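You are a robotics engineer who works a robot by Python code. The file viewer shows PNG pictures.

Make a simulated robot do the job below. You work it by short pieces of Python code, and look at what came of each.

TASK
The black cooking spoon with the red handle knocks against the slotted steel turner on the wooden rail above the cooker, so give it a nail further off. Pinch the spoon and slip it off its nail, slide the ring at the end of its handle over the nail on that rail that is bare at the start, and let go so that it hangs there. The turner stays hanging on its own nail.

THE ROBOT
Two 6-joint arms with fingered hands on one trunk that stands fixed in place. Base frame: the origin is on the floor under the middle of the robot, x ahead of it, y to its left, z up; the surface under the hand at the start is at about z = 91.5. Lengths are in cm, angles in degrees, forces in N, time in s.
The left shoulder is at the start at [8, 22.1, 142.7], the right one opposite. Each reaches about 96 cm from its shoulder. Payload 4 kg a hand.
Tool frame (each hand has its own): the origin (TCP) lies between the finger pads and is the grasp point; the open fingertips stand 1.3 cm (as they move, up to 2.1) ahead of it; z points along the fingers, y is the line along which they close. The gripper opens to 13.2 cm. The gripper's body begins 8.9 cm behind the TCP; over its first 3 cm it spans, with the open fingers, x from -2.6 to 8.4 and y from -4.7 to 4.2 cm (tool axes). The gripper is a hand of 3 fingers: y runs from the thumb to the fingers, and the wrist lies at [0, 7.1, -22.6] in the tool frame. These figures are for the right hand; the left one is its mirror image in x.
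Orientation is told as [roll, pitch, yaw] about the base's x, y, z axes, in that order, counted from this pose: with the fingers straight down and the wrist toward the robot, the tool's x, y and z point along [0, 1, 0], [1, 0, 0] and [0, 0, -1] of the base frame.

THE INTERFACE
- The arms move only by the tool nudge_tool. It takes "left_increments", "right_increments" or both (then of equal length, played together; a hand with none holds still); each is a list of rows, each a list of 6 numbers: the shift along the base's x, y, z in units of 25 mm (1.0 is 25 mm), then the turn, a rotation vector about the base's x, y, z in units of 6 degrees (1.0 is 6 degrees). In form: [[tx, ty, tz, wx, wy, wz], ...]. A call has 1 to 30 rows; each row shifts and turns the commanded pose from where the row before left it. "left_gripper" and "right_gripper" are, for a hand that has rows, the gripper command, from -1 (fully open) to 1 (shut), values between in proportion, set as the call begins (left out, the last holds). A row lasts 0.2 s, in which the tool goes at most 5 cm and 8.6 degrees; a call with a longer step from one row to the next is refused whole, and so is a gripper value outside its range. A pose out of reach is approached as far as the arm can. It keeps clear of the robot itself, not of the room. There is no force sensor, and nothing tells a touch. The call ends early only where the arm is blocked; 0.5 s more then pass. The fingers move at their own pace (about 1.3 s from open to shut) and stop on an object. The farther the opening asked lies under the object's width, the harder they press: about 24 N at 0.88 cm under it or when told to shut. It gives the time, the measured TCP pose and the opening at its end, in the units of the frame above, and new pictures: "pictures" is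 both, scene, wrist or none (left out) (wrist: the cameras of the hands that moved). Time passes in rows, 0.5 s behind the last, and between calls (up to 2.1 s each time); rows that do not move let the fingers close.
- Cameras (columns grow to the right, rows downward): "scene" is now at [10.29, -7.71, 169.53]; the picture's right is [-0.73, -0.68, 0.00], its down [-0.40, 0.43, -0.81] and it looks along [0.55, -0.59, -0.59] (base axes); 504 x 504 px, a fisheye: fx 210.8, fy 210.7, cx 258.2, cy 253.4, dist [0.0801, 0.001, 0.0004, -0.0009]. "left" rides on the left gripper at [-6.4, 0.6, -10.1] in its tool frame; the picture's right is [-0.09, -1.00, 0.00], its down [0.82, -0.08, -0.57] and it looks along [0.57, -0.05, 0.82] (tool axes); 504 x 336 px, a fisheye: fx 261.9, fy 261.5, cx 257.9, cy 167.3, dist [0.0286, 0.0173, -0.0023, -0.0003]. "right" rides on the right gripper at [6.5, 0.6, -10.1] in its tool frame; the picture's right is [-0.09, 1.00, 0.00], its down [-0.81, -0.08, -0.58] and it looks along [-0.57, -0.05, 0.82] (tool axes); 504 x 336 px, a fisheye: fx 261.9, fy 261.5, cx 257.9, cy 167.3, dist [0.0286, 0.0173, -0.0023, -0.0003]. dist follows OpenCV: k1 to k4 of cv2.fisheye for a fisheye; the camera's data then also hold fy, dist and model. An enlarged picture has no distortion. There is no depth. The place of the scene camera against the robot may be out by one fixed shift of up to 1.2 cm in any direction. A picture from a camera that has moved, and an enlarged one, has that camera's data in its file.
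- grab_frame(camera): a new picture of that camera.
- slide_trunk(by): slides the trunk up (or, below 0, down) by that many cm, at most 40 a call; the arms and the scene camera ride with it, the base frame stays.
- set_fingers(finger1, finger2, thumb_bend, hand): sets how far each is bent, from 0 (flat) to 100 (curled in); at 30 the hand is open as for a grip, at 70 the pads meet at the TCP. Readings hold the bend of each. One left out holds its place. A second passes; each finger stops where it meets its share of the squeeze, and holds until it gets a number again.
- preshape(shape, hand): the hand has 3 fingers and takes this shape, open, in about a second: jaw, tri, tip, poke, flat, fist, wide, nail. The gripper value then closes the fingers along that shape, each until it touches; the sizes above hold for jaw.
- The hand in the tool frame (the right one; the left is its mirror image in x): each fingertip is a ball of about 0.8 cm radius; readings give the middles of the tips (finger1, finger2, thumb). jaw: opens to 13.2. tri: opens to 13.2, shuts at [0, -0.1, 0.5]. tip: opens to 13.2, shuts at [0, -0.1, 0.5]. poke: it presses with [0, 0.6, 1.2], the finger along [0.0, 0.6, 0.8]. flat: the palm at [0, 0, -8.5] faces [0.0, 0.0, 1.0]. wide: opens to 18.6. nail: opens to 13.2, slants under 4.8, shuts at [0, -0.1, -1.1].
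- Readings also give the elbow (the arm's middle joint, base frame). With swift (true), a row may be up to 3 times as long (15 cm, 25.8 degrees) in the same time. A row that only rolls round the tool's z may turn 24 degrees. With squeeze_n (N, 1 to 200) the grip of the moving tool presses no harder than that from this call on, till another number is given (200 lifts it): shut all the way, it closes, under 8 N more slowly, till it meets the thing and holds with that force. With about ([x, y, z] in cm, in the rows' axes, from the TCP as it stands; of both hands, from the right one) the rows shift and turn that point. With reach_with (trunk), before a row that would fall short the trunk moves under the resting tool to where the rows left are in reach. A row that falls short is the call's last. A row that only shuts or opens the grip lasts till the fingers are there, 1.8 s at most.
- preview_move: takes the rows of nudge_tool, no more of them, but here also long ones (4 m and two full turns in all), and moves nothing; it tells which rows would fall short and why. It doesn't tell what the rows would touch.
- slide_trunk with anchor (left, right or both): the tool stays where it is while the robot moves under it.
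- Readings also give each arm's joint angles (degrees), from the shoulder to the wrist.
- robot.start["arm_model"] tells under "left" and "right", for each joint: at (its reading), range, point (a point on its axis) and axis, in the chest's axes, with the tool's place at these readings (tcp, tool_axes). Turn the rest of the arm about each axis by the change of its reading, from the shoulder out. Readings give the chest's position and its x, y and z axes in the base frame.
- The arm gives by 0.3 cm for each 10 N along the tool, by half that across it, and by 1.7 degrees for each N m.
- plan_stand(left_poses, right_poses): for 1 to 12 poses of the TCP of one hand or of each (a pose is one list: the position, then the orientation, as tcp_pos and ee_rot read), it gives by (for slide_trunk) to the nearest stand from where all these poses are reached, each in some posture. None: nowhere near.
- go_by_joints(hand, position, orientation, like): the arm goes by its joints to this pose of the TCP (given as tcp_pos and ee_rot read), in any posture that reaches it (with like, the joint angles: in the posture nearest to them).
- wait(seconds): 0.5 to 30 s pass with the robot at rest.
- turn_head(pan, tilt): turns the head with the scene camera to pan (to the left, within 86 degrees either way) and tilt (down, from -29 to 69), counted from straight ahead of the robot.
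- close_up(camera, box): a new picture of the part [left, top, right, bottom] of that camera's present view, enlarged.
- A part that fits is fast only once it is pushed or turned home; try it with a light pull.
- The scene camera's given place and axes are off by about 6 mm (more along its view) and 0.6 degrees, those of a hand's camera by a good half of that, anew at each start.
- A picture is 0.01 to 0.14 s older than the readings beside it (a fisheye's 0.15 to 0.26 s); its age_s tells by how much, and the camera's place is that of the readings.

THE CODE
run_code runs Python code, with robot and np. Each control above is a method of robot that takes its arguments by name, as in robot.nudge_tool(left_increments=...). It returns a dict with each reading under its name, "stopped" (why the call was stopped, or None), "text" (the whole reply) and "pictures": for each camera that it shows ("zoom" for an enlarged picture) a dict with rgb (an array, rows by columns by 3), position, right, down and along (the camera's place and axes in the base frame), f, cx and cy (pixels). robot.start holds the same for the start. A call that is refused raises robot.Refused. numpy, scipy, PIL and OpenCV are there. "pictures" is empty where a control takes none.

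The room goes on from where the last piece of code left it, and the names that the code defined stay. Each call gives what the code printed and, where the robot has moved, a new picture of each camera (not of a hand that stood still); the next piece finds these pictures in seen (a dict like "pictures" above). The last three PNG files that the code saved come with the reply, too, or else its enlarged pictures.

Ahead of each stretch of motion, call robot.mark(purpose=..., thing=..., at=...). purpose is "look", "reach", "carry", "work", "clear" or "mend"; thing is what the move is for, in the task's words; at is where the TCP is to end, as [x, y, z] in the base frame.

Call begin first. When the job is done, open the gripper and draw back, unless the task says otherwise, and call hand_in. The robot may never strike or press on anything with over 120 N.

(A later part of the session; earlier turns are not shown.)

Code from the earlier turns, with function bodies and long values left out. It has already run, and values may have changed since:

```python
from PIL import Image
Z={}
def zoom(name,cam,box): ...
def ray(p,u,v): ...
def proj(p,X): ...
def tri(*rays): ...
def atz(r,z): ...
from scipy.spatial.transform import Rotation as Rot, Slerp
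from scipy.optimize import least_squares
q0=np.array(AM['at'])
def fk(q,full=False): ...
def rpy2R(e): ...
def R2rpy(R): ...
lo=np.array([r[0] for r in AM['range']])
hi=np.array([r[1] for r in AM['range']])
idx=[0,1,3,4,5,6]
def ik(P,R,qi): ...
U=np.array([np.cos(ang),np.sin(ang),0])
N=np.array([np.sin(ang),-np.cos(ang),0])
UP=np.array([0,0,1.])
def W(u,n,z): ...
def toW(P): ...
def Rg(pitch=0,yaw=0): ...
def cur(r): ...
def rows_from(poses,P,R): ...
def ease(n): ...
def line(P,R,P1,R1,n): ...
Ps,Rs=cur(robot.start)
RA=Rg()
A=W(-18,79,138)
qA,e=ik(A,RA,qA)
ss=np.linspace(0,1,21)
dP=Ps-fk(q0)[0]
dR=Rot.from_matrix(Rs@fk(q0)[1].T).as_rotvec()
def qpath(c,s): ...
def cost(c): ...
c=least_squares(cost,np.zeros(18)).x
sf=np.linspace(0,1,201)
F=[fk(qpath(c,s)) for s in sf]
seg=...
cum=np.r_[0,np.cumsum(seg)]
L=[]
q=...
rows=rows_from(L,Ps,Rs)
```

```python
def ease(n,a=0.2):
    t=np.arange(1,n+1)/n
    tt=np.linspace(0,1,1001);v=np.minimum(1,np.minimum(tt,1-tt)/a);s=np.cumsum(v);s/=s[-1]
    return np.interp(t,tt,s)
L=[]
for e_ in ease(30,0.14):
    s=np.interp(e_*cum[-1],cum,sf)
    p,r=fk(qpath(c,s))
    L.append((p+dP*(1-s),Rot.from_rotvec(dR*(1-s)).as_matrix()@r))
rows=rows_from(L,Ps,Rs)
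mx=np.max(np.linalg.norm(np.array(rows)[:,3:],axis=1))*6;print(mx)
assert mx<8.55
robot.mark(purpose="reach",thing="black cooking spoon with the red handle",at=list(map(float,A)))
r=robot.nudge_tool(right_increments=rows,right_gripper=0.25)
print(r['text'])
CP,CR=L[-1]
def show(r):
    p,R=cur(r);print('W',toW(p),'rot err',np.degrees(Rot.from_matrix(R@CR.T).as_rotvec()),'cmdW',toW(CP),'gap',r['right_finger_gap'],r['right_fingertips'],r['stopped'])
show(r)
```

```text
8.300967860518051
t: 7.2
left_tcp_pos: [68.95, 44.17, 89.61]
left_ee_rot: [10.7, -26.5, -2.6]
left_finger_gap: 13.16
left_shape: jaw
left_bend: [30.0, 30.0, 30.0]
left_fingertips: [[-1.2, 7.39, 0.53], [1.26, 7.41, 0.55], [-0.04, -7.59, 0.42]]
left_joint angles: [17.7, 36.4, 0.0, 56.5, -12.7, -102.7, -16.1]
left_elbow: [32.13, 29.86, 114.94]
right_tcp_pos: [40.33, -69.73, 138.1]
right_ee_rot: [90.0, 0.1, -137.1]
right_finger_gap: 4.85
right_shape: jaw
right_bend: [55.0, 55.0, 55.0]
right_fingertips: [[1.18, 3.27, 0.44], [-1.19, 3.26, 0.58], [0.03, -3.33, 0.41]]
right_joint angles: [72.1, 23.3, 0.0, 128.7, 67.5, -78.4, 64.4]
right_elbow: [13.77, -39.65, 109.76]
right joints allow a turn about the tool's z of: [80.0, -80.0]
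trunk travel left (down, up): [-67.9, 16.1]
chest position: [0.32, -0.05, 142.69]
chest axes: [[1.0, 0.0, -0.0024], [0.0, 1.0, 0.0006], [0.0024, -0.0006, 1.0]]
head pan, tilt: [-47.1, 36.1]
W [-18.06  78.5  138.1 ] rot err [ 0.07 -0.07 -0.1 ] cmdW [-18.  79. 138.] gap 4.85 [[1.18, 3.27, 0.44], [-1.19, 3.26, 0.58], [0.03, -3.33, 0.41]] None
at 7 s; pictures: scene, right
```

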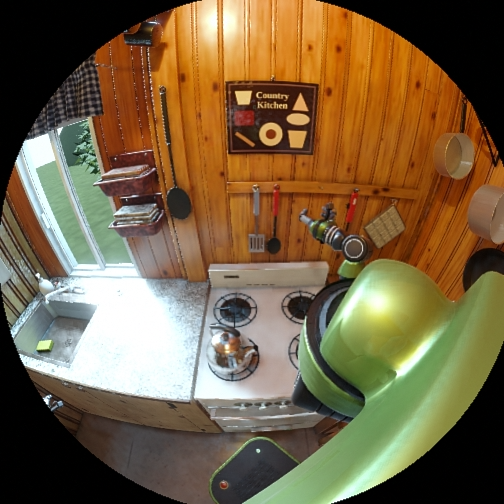

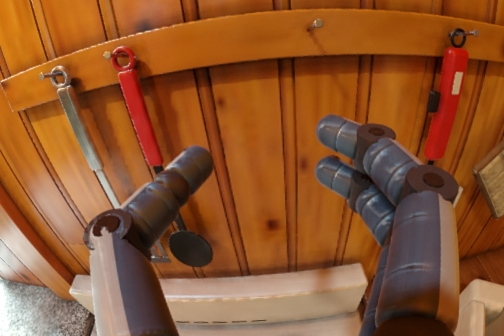

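```python
VA=seen['right'];rA=r
print({a:b for a,b in VA.items() if a!='rgb'})
zoom('A_ring','right',[90,28,150,88])
zoom('A_nail','right',[288,0,344,56])
zoom('A_spoon','right',[30,30,270,270])
```

```text
{'position': array([ 33.2 , -62.74, 144.44]), 'right': array([-0.73, -0.68, -0.09]), 'down': array([-0.33,  0.48, -0.81]), 'along': array([ 0.59, -0.56, -0.57]), 'f': 261.9, 'cx': 257.9, 'cy': 167.3, 'fy': 261.5, 'dist': array([ 0.03,  0.02, -0.  , -0.  ]), 'model': 'fisheye', 'age_s': 0.194}
A_ring {'position': array([ 33.2 , -62.74, 144.44]), 'right': array([-0.73, -0.68, -0.09]), 'down': array([-0.33,  0.48, -0.81]), 'along': array([ 0.59, -0.56, -0.57]), 'f': 1381.7, 'cx': 1122.2, 'cy': 945.6, 'age_s': 0.194} (504, 504, 3)
A_nail {'position': array([ 33.2 , -62.74, 144.44]), 'right': array([-0.73, -0.68, -0.09]), 'down': array([-0.33,  0.48, -0.81]), 'along': array([ 0.59, -0.56, -0.57]), 'f': 1645.1, 'cx': -169.5, 'cy': 1248.0, 'age_s': 0.194} (504, 504, 3)
A_spoon {'position': array([ 33.2 , -62.74, 144.44]), 'right': array([-0.73, -0.68, -0.09]), 'down': array([-0.33,  0.48, -0.81]), 'along': array([ 0.59, -0.56, -0.57]), 'f': 382.6, 'cx': 484.5, 'cy': 294.2, 'age_s': 0.194} (504, 504, 3)
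at 7 s; pictures: 019_zoom.png, 020_zoom.png, 021_zoom.png
```

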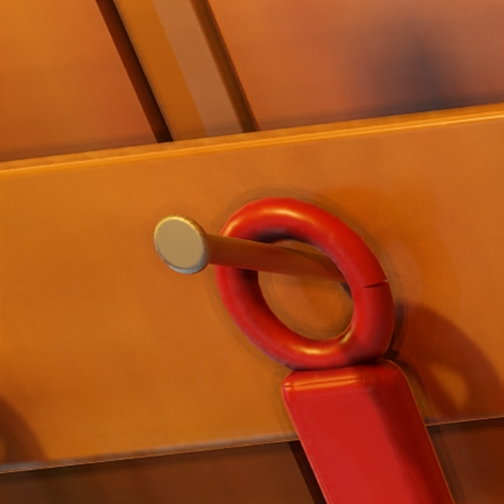

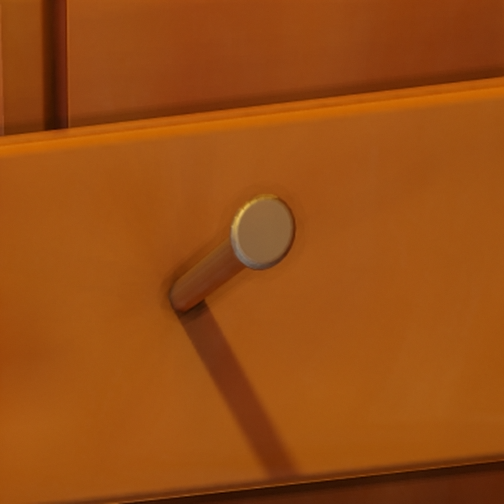

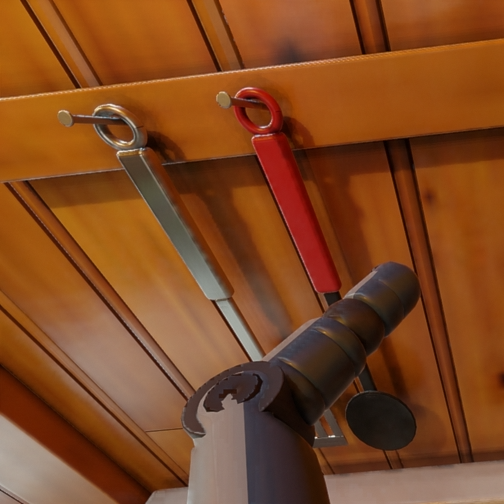

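```python
zoom('A_l','right',[435,10,491,66])
zoom('A_t','right',[25,50,81,106])
zoom('A_s','scene',[265,170,365,270])
```

```text
A_l {'position': array([ 33.2 , -62.74, 144.44]), 'right': array([-0.73, -0.68, -0.09]), 'down': array([-0.33,  0.48, -0.81]), 'along': array([ 0.59, -0.56, -0.57]), 'f': 932.6, 'cx': -773.4, 'cy': 904.7, 'age_s': 0.194} (504, 504, 3)
A_t {'position': array([ 33.2 , -62.74, 144.44]), 'right': array([-0.73, -0.68, -0.09]), 'down': array([-0.33,  0.48, -0.81]), 'along': array([ 0.59, -0.56, -0.57]), 'f': 1066.8, 'cx': 1356.5, 'cy': 742.0, 'age_s': 0.194} (504, 504, 3)
A_s {'position': array([ 10.33,  -7.56, 169.52]), 'right': array([-0.73, -0.68,  0.  ]), 'down': array([-0.4 ,  0.43, -0.81]), 'along': array([ 0.55, -0.59, -0.59]), 'f': 943.1, 'cx': -30.5, 'cy': 420.5, 'age_s': 0.219} (504, 504, 3)
at 7 s; pictures: 022_zoom.png, 023_zoom.png, 024_zoom.png
```

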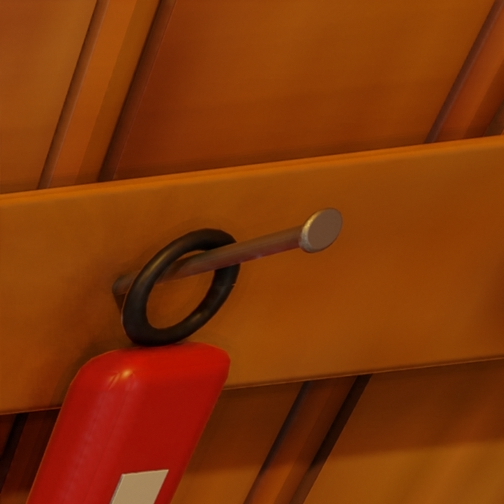

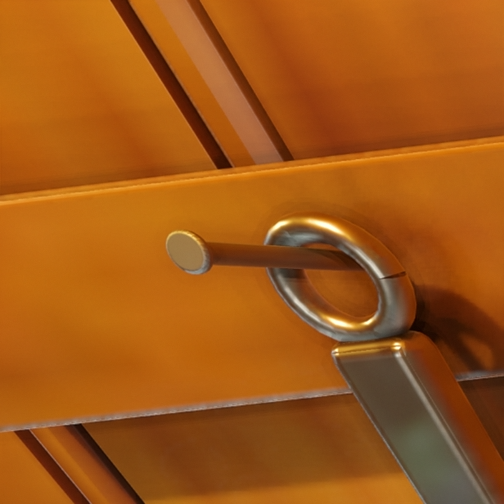

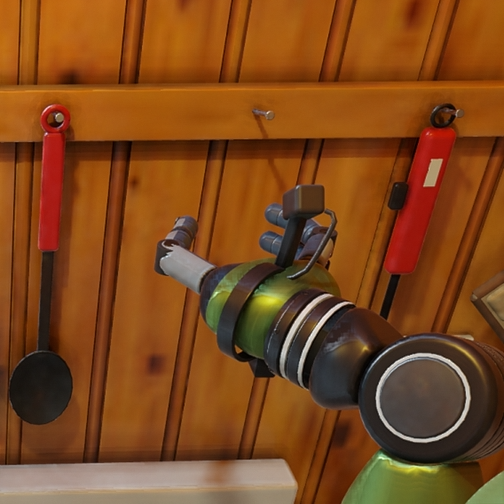

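```python
def T(name,*obs):
    X,e=tri(*[ray(Z[k],u,v) for k,u,v in obs]);print(name,toW(X),e);return X
T('turner head',('ring',163.5,150),('A_t',185,252))
T('spoon head',('ring',357,147.5),('A_ring',179,245))
T('bare head',('nail',254,215.5),('A_nail',265,232))
T('bare base',('nail',223,207.5),('A_nail',186,298))
T('lighter head',('l1',272.5,173.5),('A_l',322,229))
T('lighter head rr',('r1',407,198),('A_l',322,229))
T('ring c',('ring',349,149.5),('A_ring',306,283))
T('handle top front',('ring',346,181),('A_ring',330,378))
T('handle bottom front',('ring',335,411),('A_spoon',327,291))
T('bowl',('b',240,424),('A_spoon',381,421))
```

```text
turner head [  2.95  89.87 143.07] [0.55, 0.55]
spoon head [ -5.07  90.57 143.  ] [0.51, 0.51]
bare head [-24.36  95.45 142.18] [0.15, 0.15]
bare base [-24.23 100.05 141.01] [0.05, 0.05]
lighter head [-38.73  90.34 143.33] [0.72, 0.72]
lighter head rr [-39.04  90.33 143.15] [0.45, 0.45]
ring c [ -5.03  93.51 141.97] [0.47, 0.47]
handle top front [ -4.96  93.22 140.62] [0.53, 0.53]
handle bottom front [ -5.23  92.37 129.92] [0.65, 0.65]
bowl [ -5.48  91.73 115.04] [0.65, 0.65]
at 7 s; pictures: none, as the robot has not moved
```

```python
def go(P1,R1=None,n=8,a=0.3,**kw):
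    global CP,CR
    if R1 is None: R1=CR
    L=[]
    sl=Slerp([0,1],Rot.from_matrix([CR,R1]))
    for s in ease(n,a): L.append((CP+(P1-CP)*s,sl(min(s,1)).as_matrix()))
    r=robot.nudge_tool(right_increments=rows_from(L,CP,CR),**kw)
    CP,CR=L[-1];show(r);return r
CP=cur(rA)[0]
B=W(-5.1,85,136.4)
robot.mark(purpose="reach",thing="black cooking spoon with the red handle",at=list(map(float,B)))
rB=go(B,n=9)
```

```text
W [ -5.01  85.02 136.18] rot err [ 0.07 -0.07 -0.1 ] cmdW [ -5.1  85.  136.4] gap 4.85 [[1.18, 3.27, 0.44], [-1.19, 3.26, 0.58], [0.03, -3.33, 0.41]] None
at 10 s; pictures: scene, right
```

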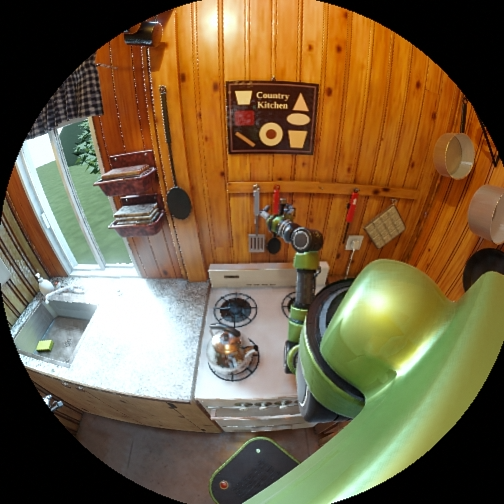

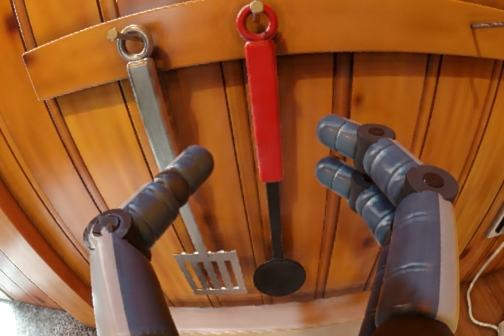

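```python
VB=seen['right']
zoom('B_ring','right',[228,0,288,60])
zoom('B_nail','right',[460,0,504,50])
zoom('B_h','right',[240,150,300,210])
```

```text
B_ring {'position': array([ 47.09, -58.6 , 142.8 ]), 'right': array([-0.73, -0.68, -0.09]), 'down': array([-0.34,  0.47, -0.81]), 'along': array([ 0.6 , -0.56, -0.57]), 'f': 1671.2, 'cx': 251.4, 'cy': 1226.2, 'age_s': 0.219} (504, 504, 3)
B_nail {'position': array([ 47.09, -58.6 , 142.8 ]), 'right': array([-0.73, -0.68, -0.09]), 'down': array([-0.34,  0.47, -0.81]), 'along': array([ 0.6 , -0.56, -0.57]), 'f': 952.8, 'cx': -969.5, 'cy': 1034.9, 'age_s': 0.219} (504, 504, 3)
B_h {'position': array([ 47.09, -58.6 , 142.8 ]), 'right': array([-0.73, -0.68, -0.09]), 'down': array([-0.34,  0.47, -0.81]), 'along': array([ 0.6 , -0.56, -0.57]), 'f': 1880.2, 'cx': 163.1, 'cy': 158.2, 'age_s': 0.219} (504, 504, 3)
at 10 s; pictures: 027_zoom.png, 028_zoom.png, 029_zoom.png
```

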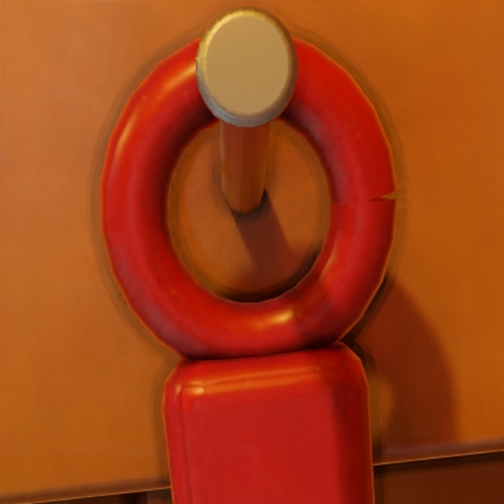

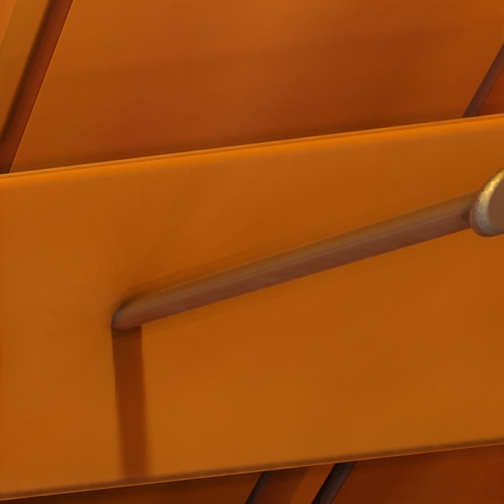

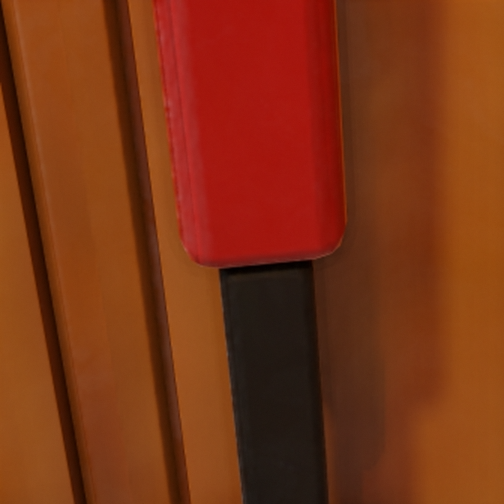

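```python
zoom('B_t','right',[100,10,160,70])
zoom('B_spoon','right',[120,0,420,300])
zoom('B_s','scene',[245,175,325,255])
```

```text
B_t {'position': array([ 47.09, -58.6 , 142.8 ]), 'right': array([-0.73, -0.68, -0.09]), 'down': array([-0.34,  0.47, -0.81]), 'along': array([ 0.6 , -0.56, -0.57]), 'f': 1381.7, 'cx': 1068.0, 'cy': 1065.3, 'age_s': 0.219} (504, 504, 3)
B_spoon {'position': array([ 47.09, -58.6 , 142.8 ]), 'right': array([-0.73, -0.68, -0.09]), 'down': array([-0.34,  0.47, -0.81]), 'along': array([ 0.6 , -0.56, -0.57]), 'f': 340.7, 'cx': 226.2, 'cy': 287.9, 'age_s': 0.219} (504, 504, 3)
B_s {'position': array([ 10.4 ,  -7.54, 169.51]), 'right': array([-0.73, -0.68,  0.  ]), 'down': array([-0.4 ,  0.43, -0.81]), 'along': array([ 0.55, -0.59, -0.59]), 'f': 1247.3, 'cx': 81.9, 'cy': 494.0, 'age_s': 0.21} (504, 504, 3)
at 10 s; pictures: 030_zoom.png, 031_zoom.png, 032_zoom.png
```

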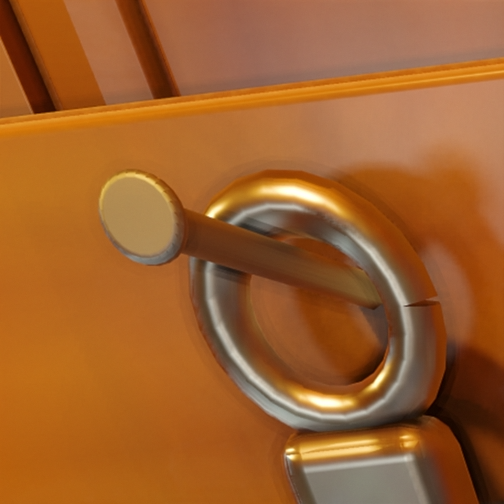

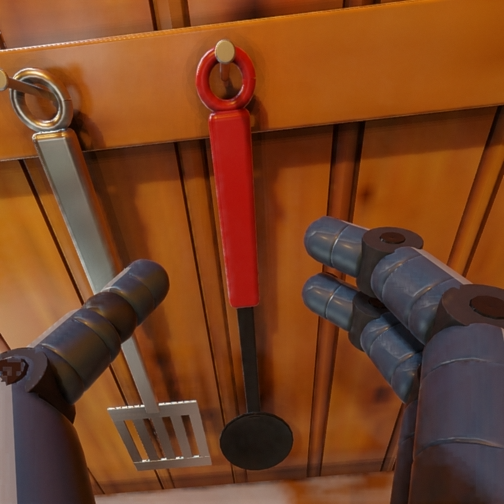

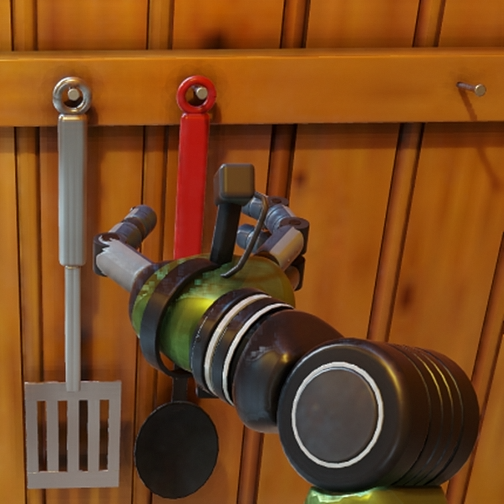

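```python
T('turner head',('B_t',137,214),('A_t',185,252))
sh=T('spoon head',('B_ring',246,64),('A_ring',179,245))
bh=T('bare head',('B_nail',503,203),('A_nail',265,232))
bb=T('bare base',('B_nail',124,317),('A_nail',186,298))
rc=T('ring c',('B_ring',248,203),('A_ring',306,283))
T('ring seam',('B_ring',385,198),('A_ring',376,285))
T('turner ring seam',('B_t',422,303),('A_t',395,275))
T('handle top front',('B_ring',265,385),('A_ring',330,381))
T('handle bottom front',('B_h',263,262),('A_spoon',327,291))
T('bowl',('B_spoon',256,440),('A_spoon',381,421))
def atn(r,n):
    o,d=r;return o+d*(n-o@N)/(d@N)
n0=toW(rc)[1]
for nm,k,u,v in [('ring L','B_ring',102,215),('ring R','B_ring',396,198),('in L','B_ring',166,210),('in R','B_ring',331,200),('in bot','B_ring',255,302),('out bot','B_ring',260,359),('hL','B_ring',168,450),('hR','B_ring',372,440),('hbL','B_h',175,200),('hbR','B_h',346,200)]:
    print(nm,toW(atn(ray(Z[k],u,v),n0)))
for nm,k,u,v in [('head L','B_ring',196,70),('head R','B_ring',297,64)]:
    print(nm,toW(atn(ray(Z[k],u,v),toW(sh)[1])))
print('spoon nail base',toW(atn(ray(Z['B_ring'],245,190),toW(bb)[1])))
# fingertips as check of the camera
p,R=cur(rB)
for t in rB['right_fingertips']:
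    print(proj(Z['B_spoon'],p+R@np.array(t)))
```

```text
turner head [  2.78  89.4  142.63] [0.04, 0.04]
spoon head [ -5.5   89.48 142.66] [0.04, 0.04]
bare head [-23.3   90.06 142.69] [0.01, 0.01]
bare base [-23.2   94.21 141.7 ] [0.04, 0.04]
ring c [ -5.41  92.41 141.66] [0.0, 0.0]
ring seam [ -6.62  92.17 141.58] [0.03, 0.03]
turner ring seam [  1.73  92.31 141.53] [0.02, 0.02]
handle top front [ -5.44  91.94 140.28] [0.01, 0.01]
handle bottom front [ -5.45  91.87 129.43] [0.05, 0.05]
bowl [ -5.51  92.12 113.76] [0.03, 0.03]
ring L [ -4.1   92.41 141.7 ]
ring R [ -6.73  92.41 141.58]
in L [ -4.68  92.41 141.68]
in R [ -6.15  92.41 141.62]
in bot [ -5.4   92.41 140.89]
out bot [ -5.41  92.41 140.41]
hL [ -4.45  92.41 139.72]
hR [ -6.41  92.41 139.62]
hbL [ -4.48  92.41 129.94]
hbR [ -6.44  92.41 129.75]
head L [ -5.14  89.48 142.7 ]
head R [ -5.86  89.48 142.67]
spoon nail base [ -5.38  94.21 141.66]
[321.85 233.9 ]
[316.44 288.37]
[138.54 277.47]
at 10 s; pictures: none, as the robot has not moved
```

```python
from PIL import ImageDraw
zoom('B_f','right',[295,105,385,195]);zoom('B_th','right',[150,130,230,210])
def circ(pic,X,rad,dr,col):
    o=np.array(pic['position']);d=X-o;D=np.linalg.norm(d);d/=D
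    a=np.cross(d,[0,0,1.]);a/=np.linalg.norm(a);b=np.cross(d,a)
    rr=rad/np.sqrt(1-(rad/D)**2)
    for t in np.linspace(0,2*np.pi,40,endpoint=False):
        u,v=proj(pic,X+rr*(np.cos(t)*a+np.sin(t)*b));dr.ellipse([u*2-1.5,v*2-1.5,u*2+1.5,v*2+1.5],fill=col)
p,R=cur(rB)
for k in ('B_f','B_th'):
    im=Image.fromarray(Z[k]['rgb']).resize((1008,1008),Image.LANCZOS);dr=ImageDraw.Draw(im)
    for t in rB['right_fingertips']:
        circ(Z[k],p+R@np.array(t),0.8,dr,(0,255,0));print(k,proj(Z[k],p+R@np.array(t))*2)
    im.save(k+'.png')
```

```text
B_f {'position': array([ 47.09, -58.6 , 142.8 ]), 'right': array([-0.73, -0.68, -0.09]), 'down': array([-0.34,  0.47, -0.81]), 'along': array([ 0.6 , -0.56, -0.57]), 'f': 1291.9, 'cx': -184.5, 'cy': 346.7, 'age_s': 0.219} (504, 504, 3)
B_th {'position': array([ 47.09, -58.6 , 142.8 ]), 'right': array([-0.73, -0.68, -0.09]), 'down': array([-0.34,  0.47, -0.81]), 'along': array([ 0.6 , -0.56, -0.57]), 'f': 1521.5, 'cx': 666.2, 'cy': 234.7, 'age_s': 0.219} (504, 504, 3)
B_f [356.37 283.91]
B_f [315.34 696.93]
B_f [-1033.8    614.32]
B_th [2186.68  -12.87]
B_th [2138.36  473.56]
B_th [549.45 376.26]
at 10 s; pictures: B_f.png, B_th.png
```

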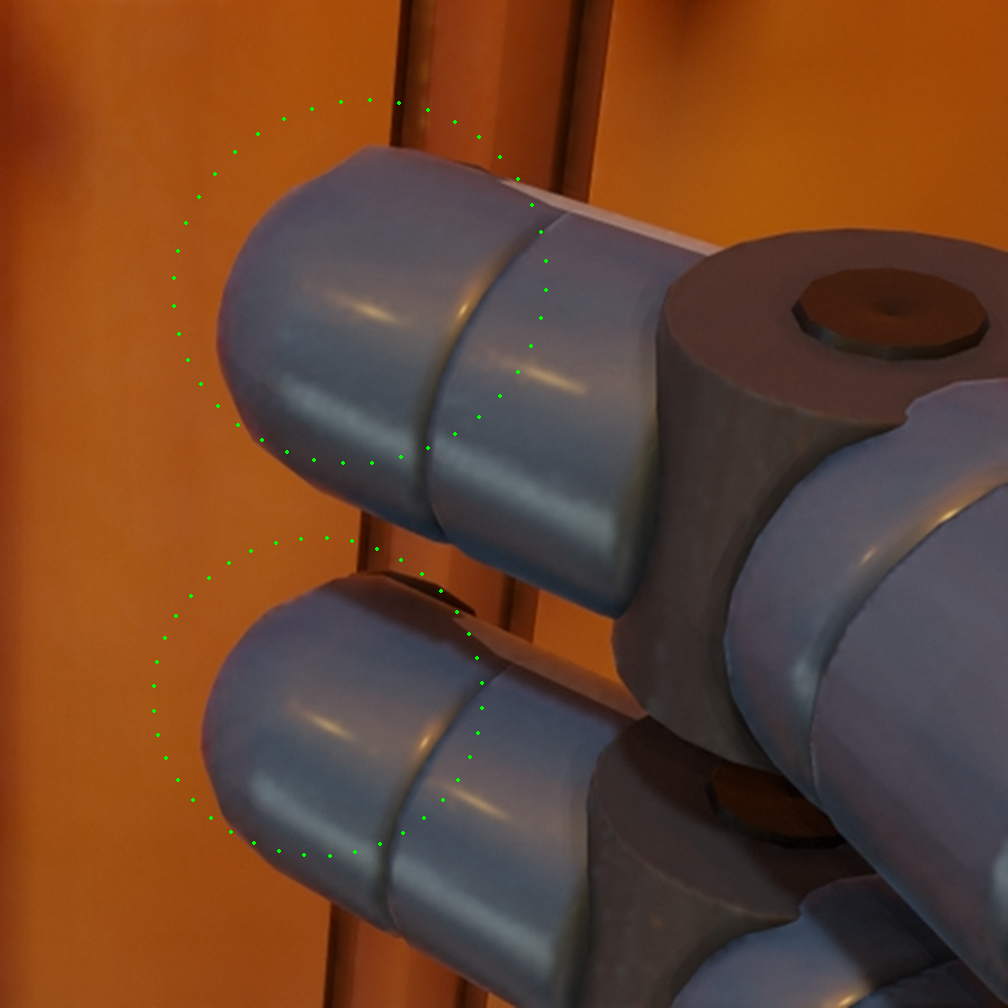

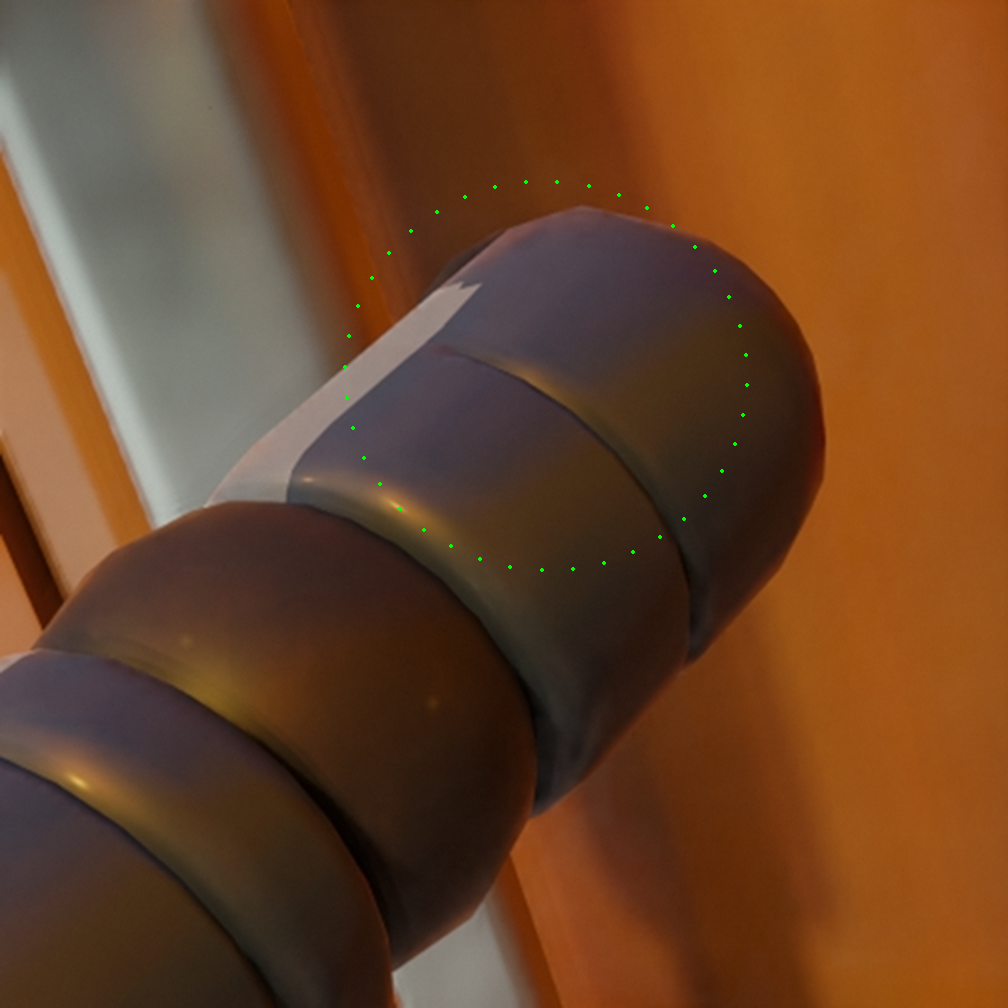

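```python
G=W(-5.27,92.0,136.5)
robot.mark(purpose="reach",thing="black cooking spoon with the red handle",at=list(map(float,G)))
rG=go(G,Rg(0,1.3),n=7,right_gripper=0.45)
```

```text
W [ -5.24  92.25 136.5 ] rot err [ 0.21  0.07 -0.1 ] cmdW [ -5.27  92.   136.5 ] gap 3.64 [[1.25, 2.62, 0.55], [-1.25, 2.65, 0.5], [-0.01, -2.71, 0.36]] None
at 12 s; pictures: scene, right
```

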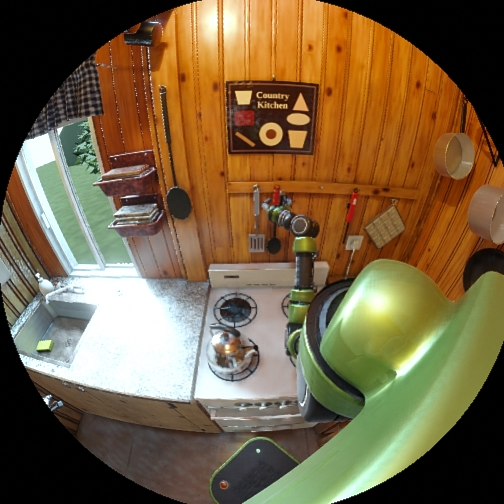

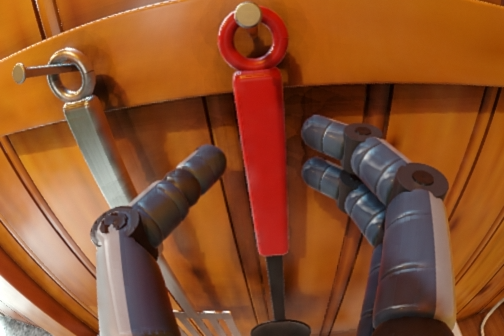

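```python
zoom('G_ring','right',[208,0,298,90]);zoom('G_h','right',[180,100,350,270]);zoom('G_t','right',[5,35,105,135])
```

```text
G_ring {'position': array([ 51.52, -64.03, 142.91]), 'right': array([-0.71, -0.69, -0.09]), 'down': array([-0.35,  0.47, -0.81]), 'along': array([ 0.61, -0.55, -0.57]), 'f': 1154.5, 'cx': 277.2, 'cy': 854.2, 'age_s': 0.199} (504, 504, 3)
G_h {'position': array([ 51.52, -64.03, 142.91]), 'right': array([-0.71, -0.69, -0.09]), 'down': array([-0.35,  0.47, -0.81]), 'along': array([ 0.61, -0.55, -0.57]), 'f': 714.8, 'cx': 229.4, 'cy': 196.2, 'age_s': 0.199} (504, 504, 3)
G_t {'position': array([ 51.52, -64.03, 142.91]), 'right': array([-0.71, -0.69, -0.09]), 'down': array([-0.35,  0.47, -0.81]), 'along': array([ 0.61, -0.55, -0.57]), 'f': 589.2, 'cx': 889.6, 'cy': 525.7, 'age_s': 0.199} (504, 504, 3)
at 12 s; pictures: 037_zoom.png, 038_zoom.png, 039_zoom.png
```

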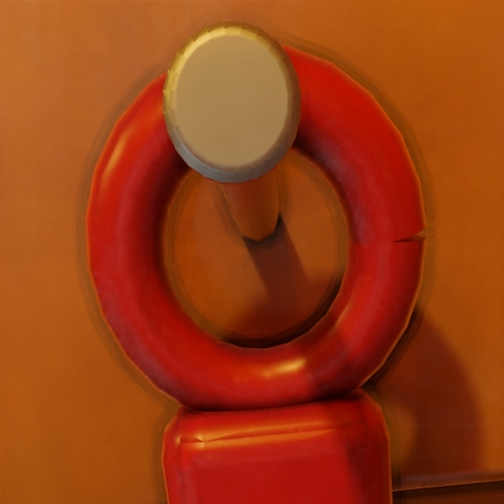

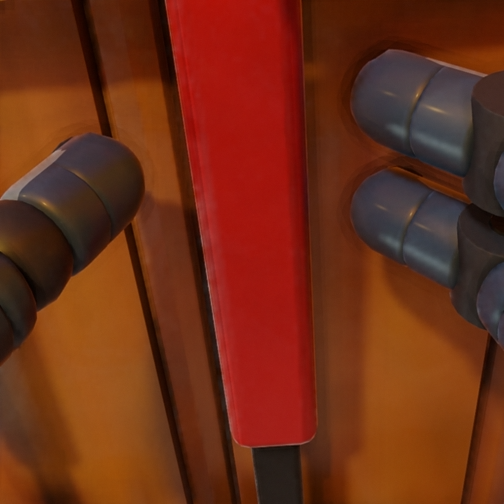

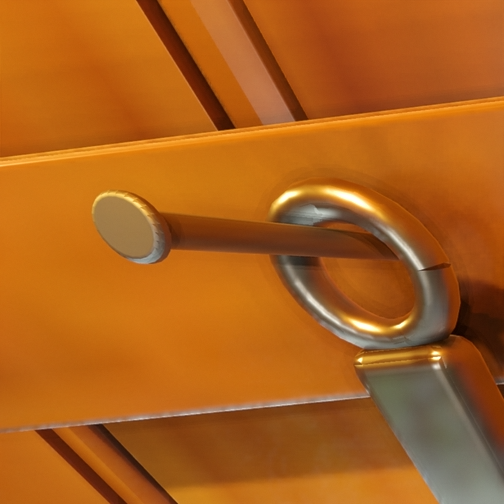

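```python
p,R=cur(rG)
def tool(X,r):
    p,R=cur(r);return R.T@(X-p)
for nm,obs in [('turner head',[('B_t',137,214),('A_t',185,252),('G_t',124,227)]),('tseam',[('B_t',422,303),('A_t',395,275),('G_t',437,267)]),('spoon head',[('B_ring',246,64),('A_ring',179,245),('G_ring',231,98)]),('ring',[('B_ring',248,203),('A_ring',306,283),('G_ring',254,235)]),('hb',[('B_h',263,262),('A_spoon',327,291),('G_h',274,445)]),('hb2',[('B_h',263,262),('G_h',274,445)])]:
    X=T(nm,*obs);print('   tool',tool(X,rG))
for n_ in (92.2,92.4,92.6):
    a=atn(ray(Z['G_ring'],86,245),n_);b=atn(ray(Z['G_ring'],424,236),n_);print(n_,'ring dia',np.linalg.norm(a-b),toW((a+b)/2))
    a=atn(ray(Z['B_ring'],102,215),n_);b=atn(ray(Z['B_ring'],396,198),n_);print(n_,'ring dia B',np.linalg.norm(a-b),toW((a+b)/2))
```

```text
turner head [  2.51  88.98 142.65] [0.05, 0.12, 0.08]
   tool [ 6.12 -7.83 -3.12]
tseam [  1.67  92.11 141.53] [0.03, 0.08, 0.09]
   tool [ 5.02 -6.92 -0.01]
spoon head [ -5.53  89.44 142.66] [0.05, 0.04, 0.03]
   tool [ 6.15  0.22 -2.84]
ring [ -5.44  92.36 141.66] [0.03, 0.01, 0.03]
   tool [5.16 0.2  0.09]
hb [ -5.51  91.59 129.57] [0.08, 0.12, 0.1]
   tool [-6.93  0.27 -0.64]
hb2 [ -5.48  91.28 129.83] [0.04, 0.04]
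   tool [-6.67  0.23 -0.95]
92.2 ring dia 2.6724251044454617 [ -5.48  92.2  141.62]
92.2 ring dia B 2.596179107622982 [ -5.42  92.2  141.65]
92.4 ring dia 2.724647084682197 [ -5.47  92.4  141.6 ]
92.4 ring dia B 2.626319274821343 [ -5.42  92.4  141.64]
92.6 ring dia 2.77686906491893 [ -5.46  92.6  141.57]
92.6 ring dia B 2.6564594420197096 [ -5.42  92.6  141.63]
at 12 s; pictures: none, as the robot has not moved
```

```python
import cv2
def rect(pic,n,u0,u1,z0,z1,sc=100):
    us=u0-np.arange(int((u0-u1)*sc))/sc;zs=z0-np.arange(int((z0-z1)*sc))/sc
    uu,zz=np.meshgrid(us,zs);X=uu[...,None]*U+n*N+zz[...,None]*UP-np.array(pic['position'])
    x=X@pic['right'];y=X@pic['down'];z=X@pic['along']
    return cv2.remap(pic['rgb'],(pic['cx']+pic['f']*x/z).astype(np.float32),(pic['cy']+pic['f']*y/z).astype(np.float32),cv2.INTER_CUBIC)
ims=[rect(Z[k],92.3,-3.4,-7.4,143.6,139.6) for k in ('A_ring','B_ring','G_ring')]
im=np.hstack(ims).copy();im[::50,:]=im[::50,:]//2+100;im[:,::50]=im[:,::50]//2+100
Image.fromarray(im).save('rect.png')
for k in ('A_ring','B_ring','G_ring'): print(toW(Z[k]['position']))
OBS={'th':[('B_t',137,214),('A_t',185,252),('G_t',124,227)],'ts':[('B_t',422,303),('A_t',395,275),('G_t',437,267)],'sh':[('B_ring',246,64),('A_ring',179,245),('G_ring',231,98)],'ring':[('B_ring',248,203),('A_ring',306,283),('G_ring',254,235)],'hb':[('B_h',263,263),('A_spoon',327,291),('G_h',274,445)],
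'bh':[('B_nail',503,203),('A_nail',265,232)],'bb':[('B_nail',124,317),('A_nail',186,298)],'bowl':[('B_spoon',256,440),('A_spoon',381,421)],'ss':[('B_ring',370,199),('A_ring',365,287),('G_ring',394,240)]}
names=list(OBS);X0=np.array([tri(*[ray(Z[k],u,v) for k,u,v in OBS[n_]])[0] for n_ in names])
def ba(x):
    res=[];cp=x[:18].reshape(3,6);X=x[21:].reshape(-1,3);gr=x[18:21]
    for i,n_ in enumerate(names):
        for k,u,v in OBS[n_]:
            j='ABG'.index(k[0]);o,d=ray(Z[k],u,v);o=o+cp[j,:3];d=Rot.from_rotvec(np.radians(cp[j,3:]+gr)).apply(d)
            e=X[i]-o;res+=list(np.cross(e/np.linalg.norm(e),d)/(2/Z[k]['f']))
    return np.r_[res,cp[:,:3].ravel()/0.08,cp[:,3:].ravel()/0.15,gr/0.35]
s=least_squares(ba,np.r_[np.zeros(21),X0.ravel()]);print(s.cost,s.x[:21].reshape(-1,3))
for n_,X in zip(names,s.x[21:].reshape(-1,3)): print(n_,toW(X))
```

```text
[-18.51  68.53 144.44]
[ -5.53  74.97 142.8 ]
[ -5.99  81.97 142.91]
2.7726051402122596 [[ 0.01  0.05  0.01]
 [ 0.   -0.01  0.1 ]
 [-0.05 -0.04 -0.01]
 [ 0.02  0.01 -0.05]
 [ 0.05 -0.01  0.  ]
 [-0.01 -0.   -0.01]
 [ 0.04 -0.03  0.16]]
th [  2.4   88.78 142.67]
ts [  1.43  91.64 141.59]
sh [ -5.54  89.12 142.68]
ring [ -5.44  92.01 141.69]
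hb [ -5.45  91.44 129.67]
bh [-23.14  89.92 142.68]
bb [-23.01  94.   141.69]
bowl [ -5.49  91.81 114.14]
ss [ -6.49  91.68 141.61]
at 12 s; pictures: rect.png
```

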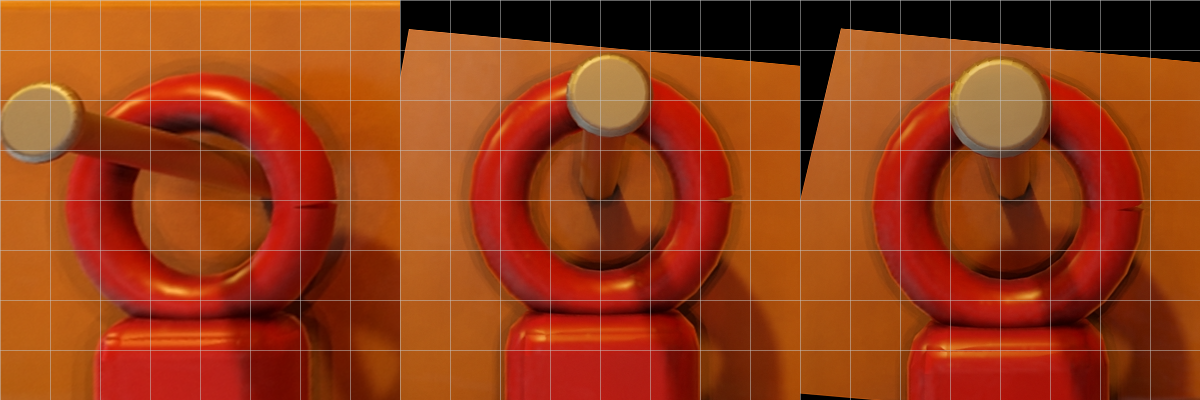

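```python
G2=W(-5.25,91.6,136.5)
robot.mark(purpose="reach",thing="black cooking spoon with the red handle",at=list(map(float,G2)))
rows=rows_from([(G2,CR)],CP,CR)+[[0]*6]*4
rP=robot.nudge_tool(right_increments=rows,right_gripper=1,squeeze_n=16)
CP=G2;show(rP);print(rP['right_bend'])
zoom('P_ring','right',[208,0,298,90]);zoom('P_h','right',[180,100,350,270]);zoom('P_s','scene',[245,175,325,255])
```

```text
W [ -5.13  91.65 136.38] rot err [ 0.21  0.07 -0.1 ] cmdW [ -5.25  91.6  136.5 ] gap 1.67 [[1.21, 1.58, 0.51], [-1.15, 1.57, 0.49], [0.0, -1.51, 0.24]] None
[66.0, 66.0, 65.0]
P_ring {'position': array([ 51.43, -63.71, 142.75]), 'right': array([-0.71, -0.69, -0.09]), 'down': array([-0.35,  0.47, -0.81]), 'along': array([ 0.61, -0.55, -0.58]), 'f': 1154.5, 'cx': 277.2, 'cy': 854.2, 'age_s': 0.198} (504, 504, 3)
P_h {'position': array([ 51.43, -63.71, 142.75]), 'right': array([-0.71, -0.69, -0.09]), 'down': array([-0.35,  0.47, -0.81]), 'along': array([ 0.61, -0.55, -0.58]), 'f': 714.8, 'cx': 229.4, 'cy': 196.2, 'age_s': 0.198} (504, 504, 3)
P_s {'position': array([ 10.42,  -7.57, 169.51]), 'right': array([-0.73, -0.68,  0.  ]), 'down': array([-0.4 ,  0.43, -0.81]), 'along': array([ 0.55, -0.59, -0.59]), 'f': 1247.3, 'cx': 81.9, 'cy': 494.0, 'age_s': 0.222} (504, 504, 3)
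at 13 s; pictures: scene, right, 041_zoom.png, 042_zoom.png, 043_zoom.png
```

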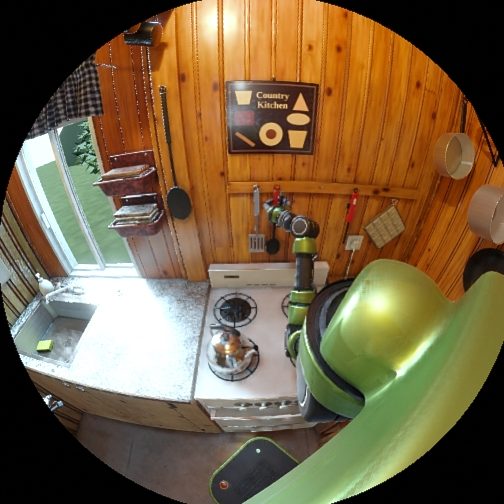

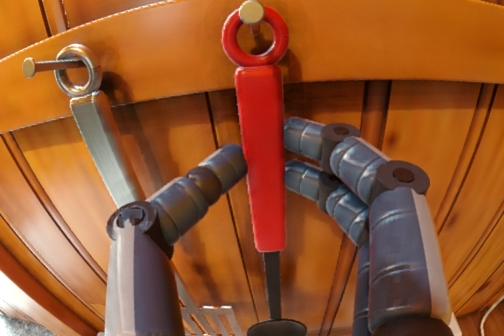

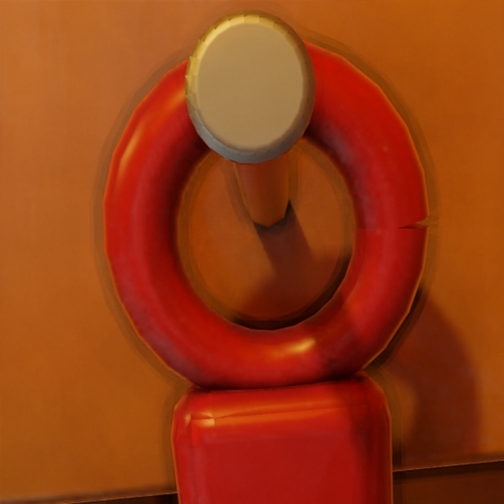

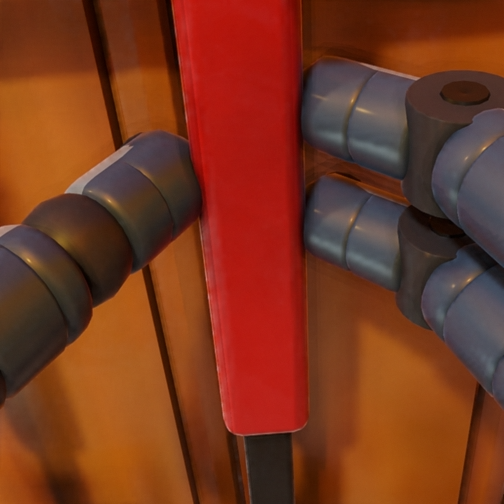

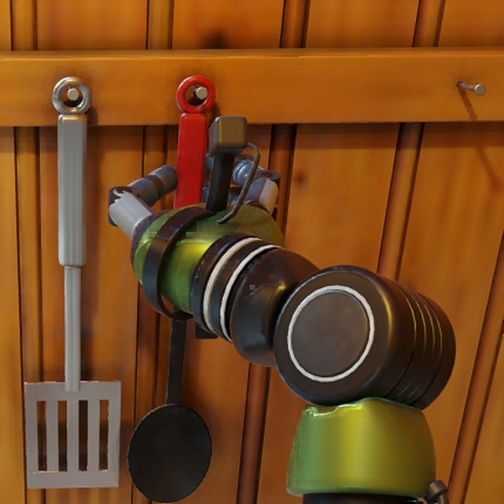

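```python
def ringpos(pic,L_,R_,dia=2.58):
    o,a=ray(pic,*L_);_,b=ray(pic,*R_);angd=np.arccos(a@b);d=(a+b)/np.linalg.norm(a+b)
    return o+d*(dia/2)/np.sin(angd/2)
print('B',toW(ringpos(Z['B_ring'],(102,215),(396,198))),'G',toW(ringpos(Z['G_ring'],(86,245),(424,236))),'P',toW(ringpos(Z['P_ring'],(105,232),(428,222))))
print('head B',toW(ringpos(Z['B_ring'],(196,70),(297,64),.7)),'G',toW(ringpos(Z['G_ring'],(164,104),(300,98),.7)),'P',toW(ringpos(Z['P_ring'],(186,89),(315,84),.7)))
print(toW(Z['P_ring']['position']))
im=np.hstack([rect(Z['G_ring'],92.0,-3.4,-7.4,143.6,139.6),rect(Z['P_ring'],92.0,-3.4,-7.4,143.6,139.6),rect(Z['P_ring'],89.15,-3.4,-7.4,143.6,139.6)]).copy();im[::50,:]=im[::50,:]//2+100;im[:,::50]=im[:,::50]//2+100
Image.fromarray(im).save('rect.png')
```

```text
B [ -5.42  92.14 141.66] G [ -5.5   91.94 141.66] P [ -5.43  92.16 141.52]
head B [ -5.5   89.05 142.69] G [ -5.59  89.05 142.67] P [ -5.52  89.19 142.55]
[ -5.84  81.67 142.75]
at 13 s; pictures: rect.png
```

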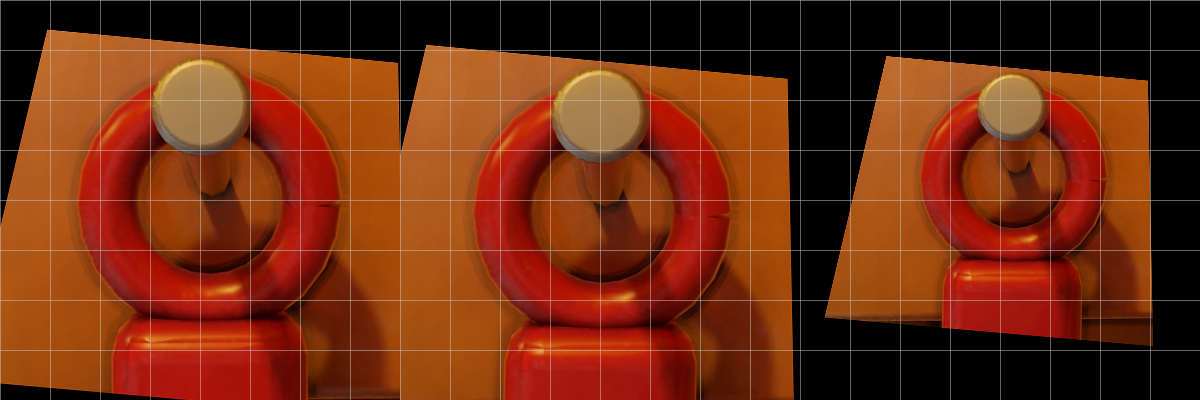

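```python
def path(pts,**kw):
    global CP,CR
    L=[(p,CR) for p in pts]
    r=robot.nudge_tool(right_increments=rows_from(L,CP,CR),**kw)
    CP=pts[-1];show(r);return r
P0=CP.copy()
D=[(0,-0.03,0.22),(0,-0.15,0.45),(-0.02,-0.6,0.56),(-0.04,-1.2,0.68),(-0.06,-1.8,0.80),(-0.07,-2.4,0.92),(-0.09,-3.0,1.04),(-0.1,-3.6,1.14),(-0.12,-4.3,1.22),(-0.14,-5.0,1.26)]
pts=[P0+W(*d) for d in D]
robot.mark(purpose="carry",thing="black cooking spoon, off its nail",at=list(map(float,pts[-1])))
rO=path(pts)
zoom('O_ring','right',[208,0,298,90]);zoom('O_h','right',[180,100,350,270]);zoom('O_s','scene',[245,175,325,255])
```

```text
W [ -5.3   86.57 137.53] rot err [ 0.21  0.07 -0.2 ] cmdW [ -5.39  86.6  137.76] gap 1.67 [[1.21, 1.58, 0.51], [-1.15, 1.57, 0.49], [0.0, -1.51, 0.24]] None
O_ring {'position': array([ 47.98, -60.07, 144.07]), 'right': array([-0.71, -0.69, -0.09]), 'down': array([-0.35,  0.47, -0.81]), 'along': array([ 0.61, -0.55, -0.58]), 'f': 1154.5, 'cx': 277.2, 'cy': 854.2, 'age_s': 0.195} (504, 504, 3)
O_h {'position': array([ 47.98, -60.07, 144.07]), 'right': array([-0.71, -0.69, -0.09]), 'down': array([-0.35,  0.47, -0.81]), 'along': array([ 0.61, -0.55, -0.58]), 'f': 714.8, 'cx': 229.4, 'cy': 196.2, 'age_s': 0.195} (504, 504, 3)
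O_s {'position': array([ 10.4 ,  -7.54, 169.51]), 'right': array([-0.73, -0.68,  0.  ]), 'down': array([-0.4 ,  0.43, -0.81]), 'along': array([ 0.55, -0.59, -0.59]), 'f': 1247.3, 'cx': 81.9, 'cy': 494.0, 'age_s': 0.22} (504, 504, 3)
at 16 s; pictures: scene, right, 046_zoom.png, 047_zoom.png, 048_zoom.png
```

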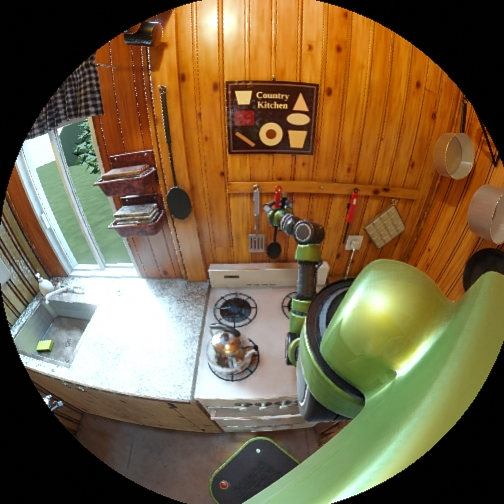

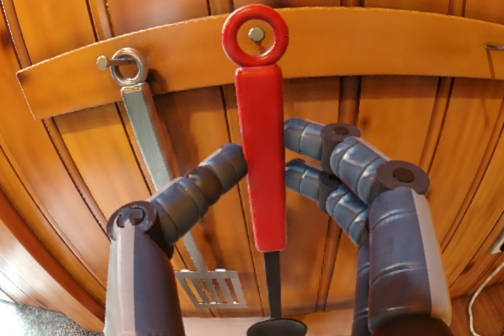

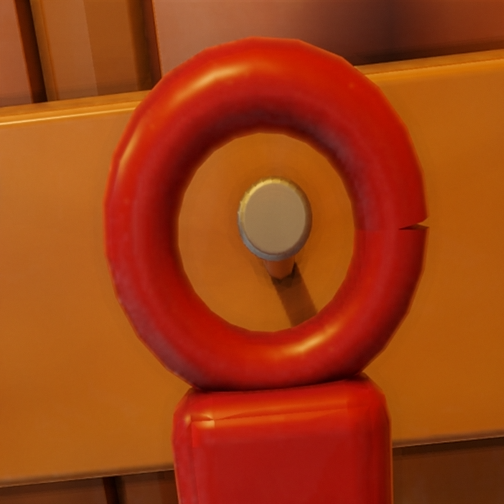

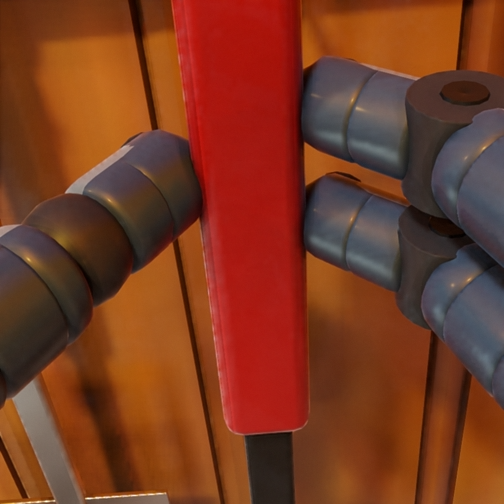

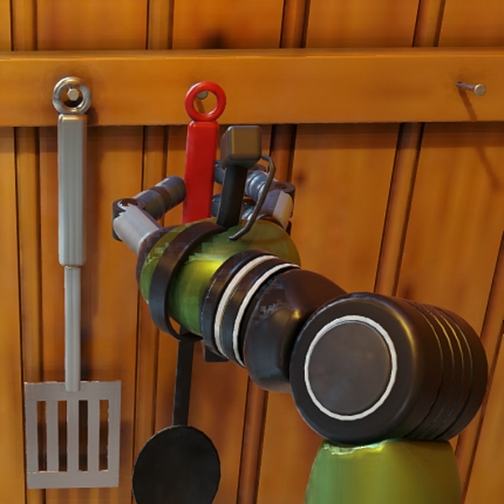

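```python
C1=CP+W(-17.72,0.55,-0.03)
robot.mark(purpose="carry",thing="black cooking spoon, to the bare nail",at=list(map(float,C1)))
rC=go(C1,n=13,a=0.35)
zoom('C_ring','right',[208,0,298,90]);zoom('C_s','scene',[290,170,370,250])
```

```text
W [-22.95  87.22 137.66] rot err [ 0.28  0.14 -0.1 ] cmdW [-23.11  87.15 137.73] gap 1.68 [[1.16, 1.45, 0.47], [-1.15, 1.57, 0.49], [0.0, -1.51, 0.24]] None
C_ring {'position': array([ 35.2 , -72.61, 144.09]), 'right': array([-0.71, -0.69, -0.09]), 'down': array([-0.35,  0.47, -0.81]), 'along': array([ 0.61, -0.55, -0.58]), 'f': 1154.5, 'cx': 277.2, 'cy': 854.2, 'age_s': 0.192} (504, 504, 3)
C_s {'position': array([ 10.34,  -7.63, 169.51]), 'right': array([-0.73, -0.68,  0.  ]), 'down': array([-0.4 ,  0.43, -0.81]), 'along': array([ 0.55, -0.59, -0.59]), 'f': 1130.5, 'cx': -171.8, 'cy': 513.0, 'age_s': 0.217} (504, 504, 3)
at 19 s; pictures: scene, right, 051_zoom.png, 052_zoom.png
```

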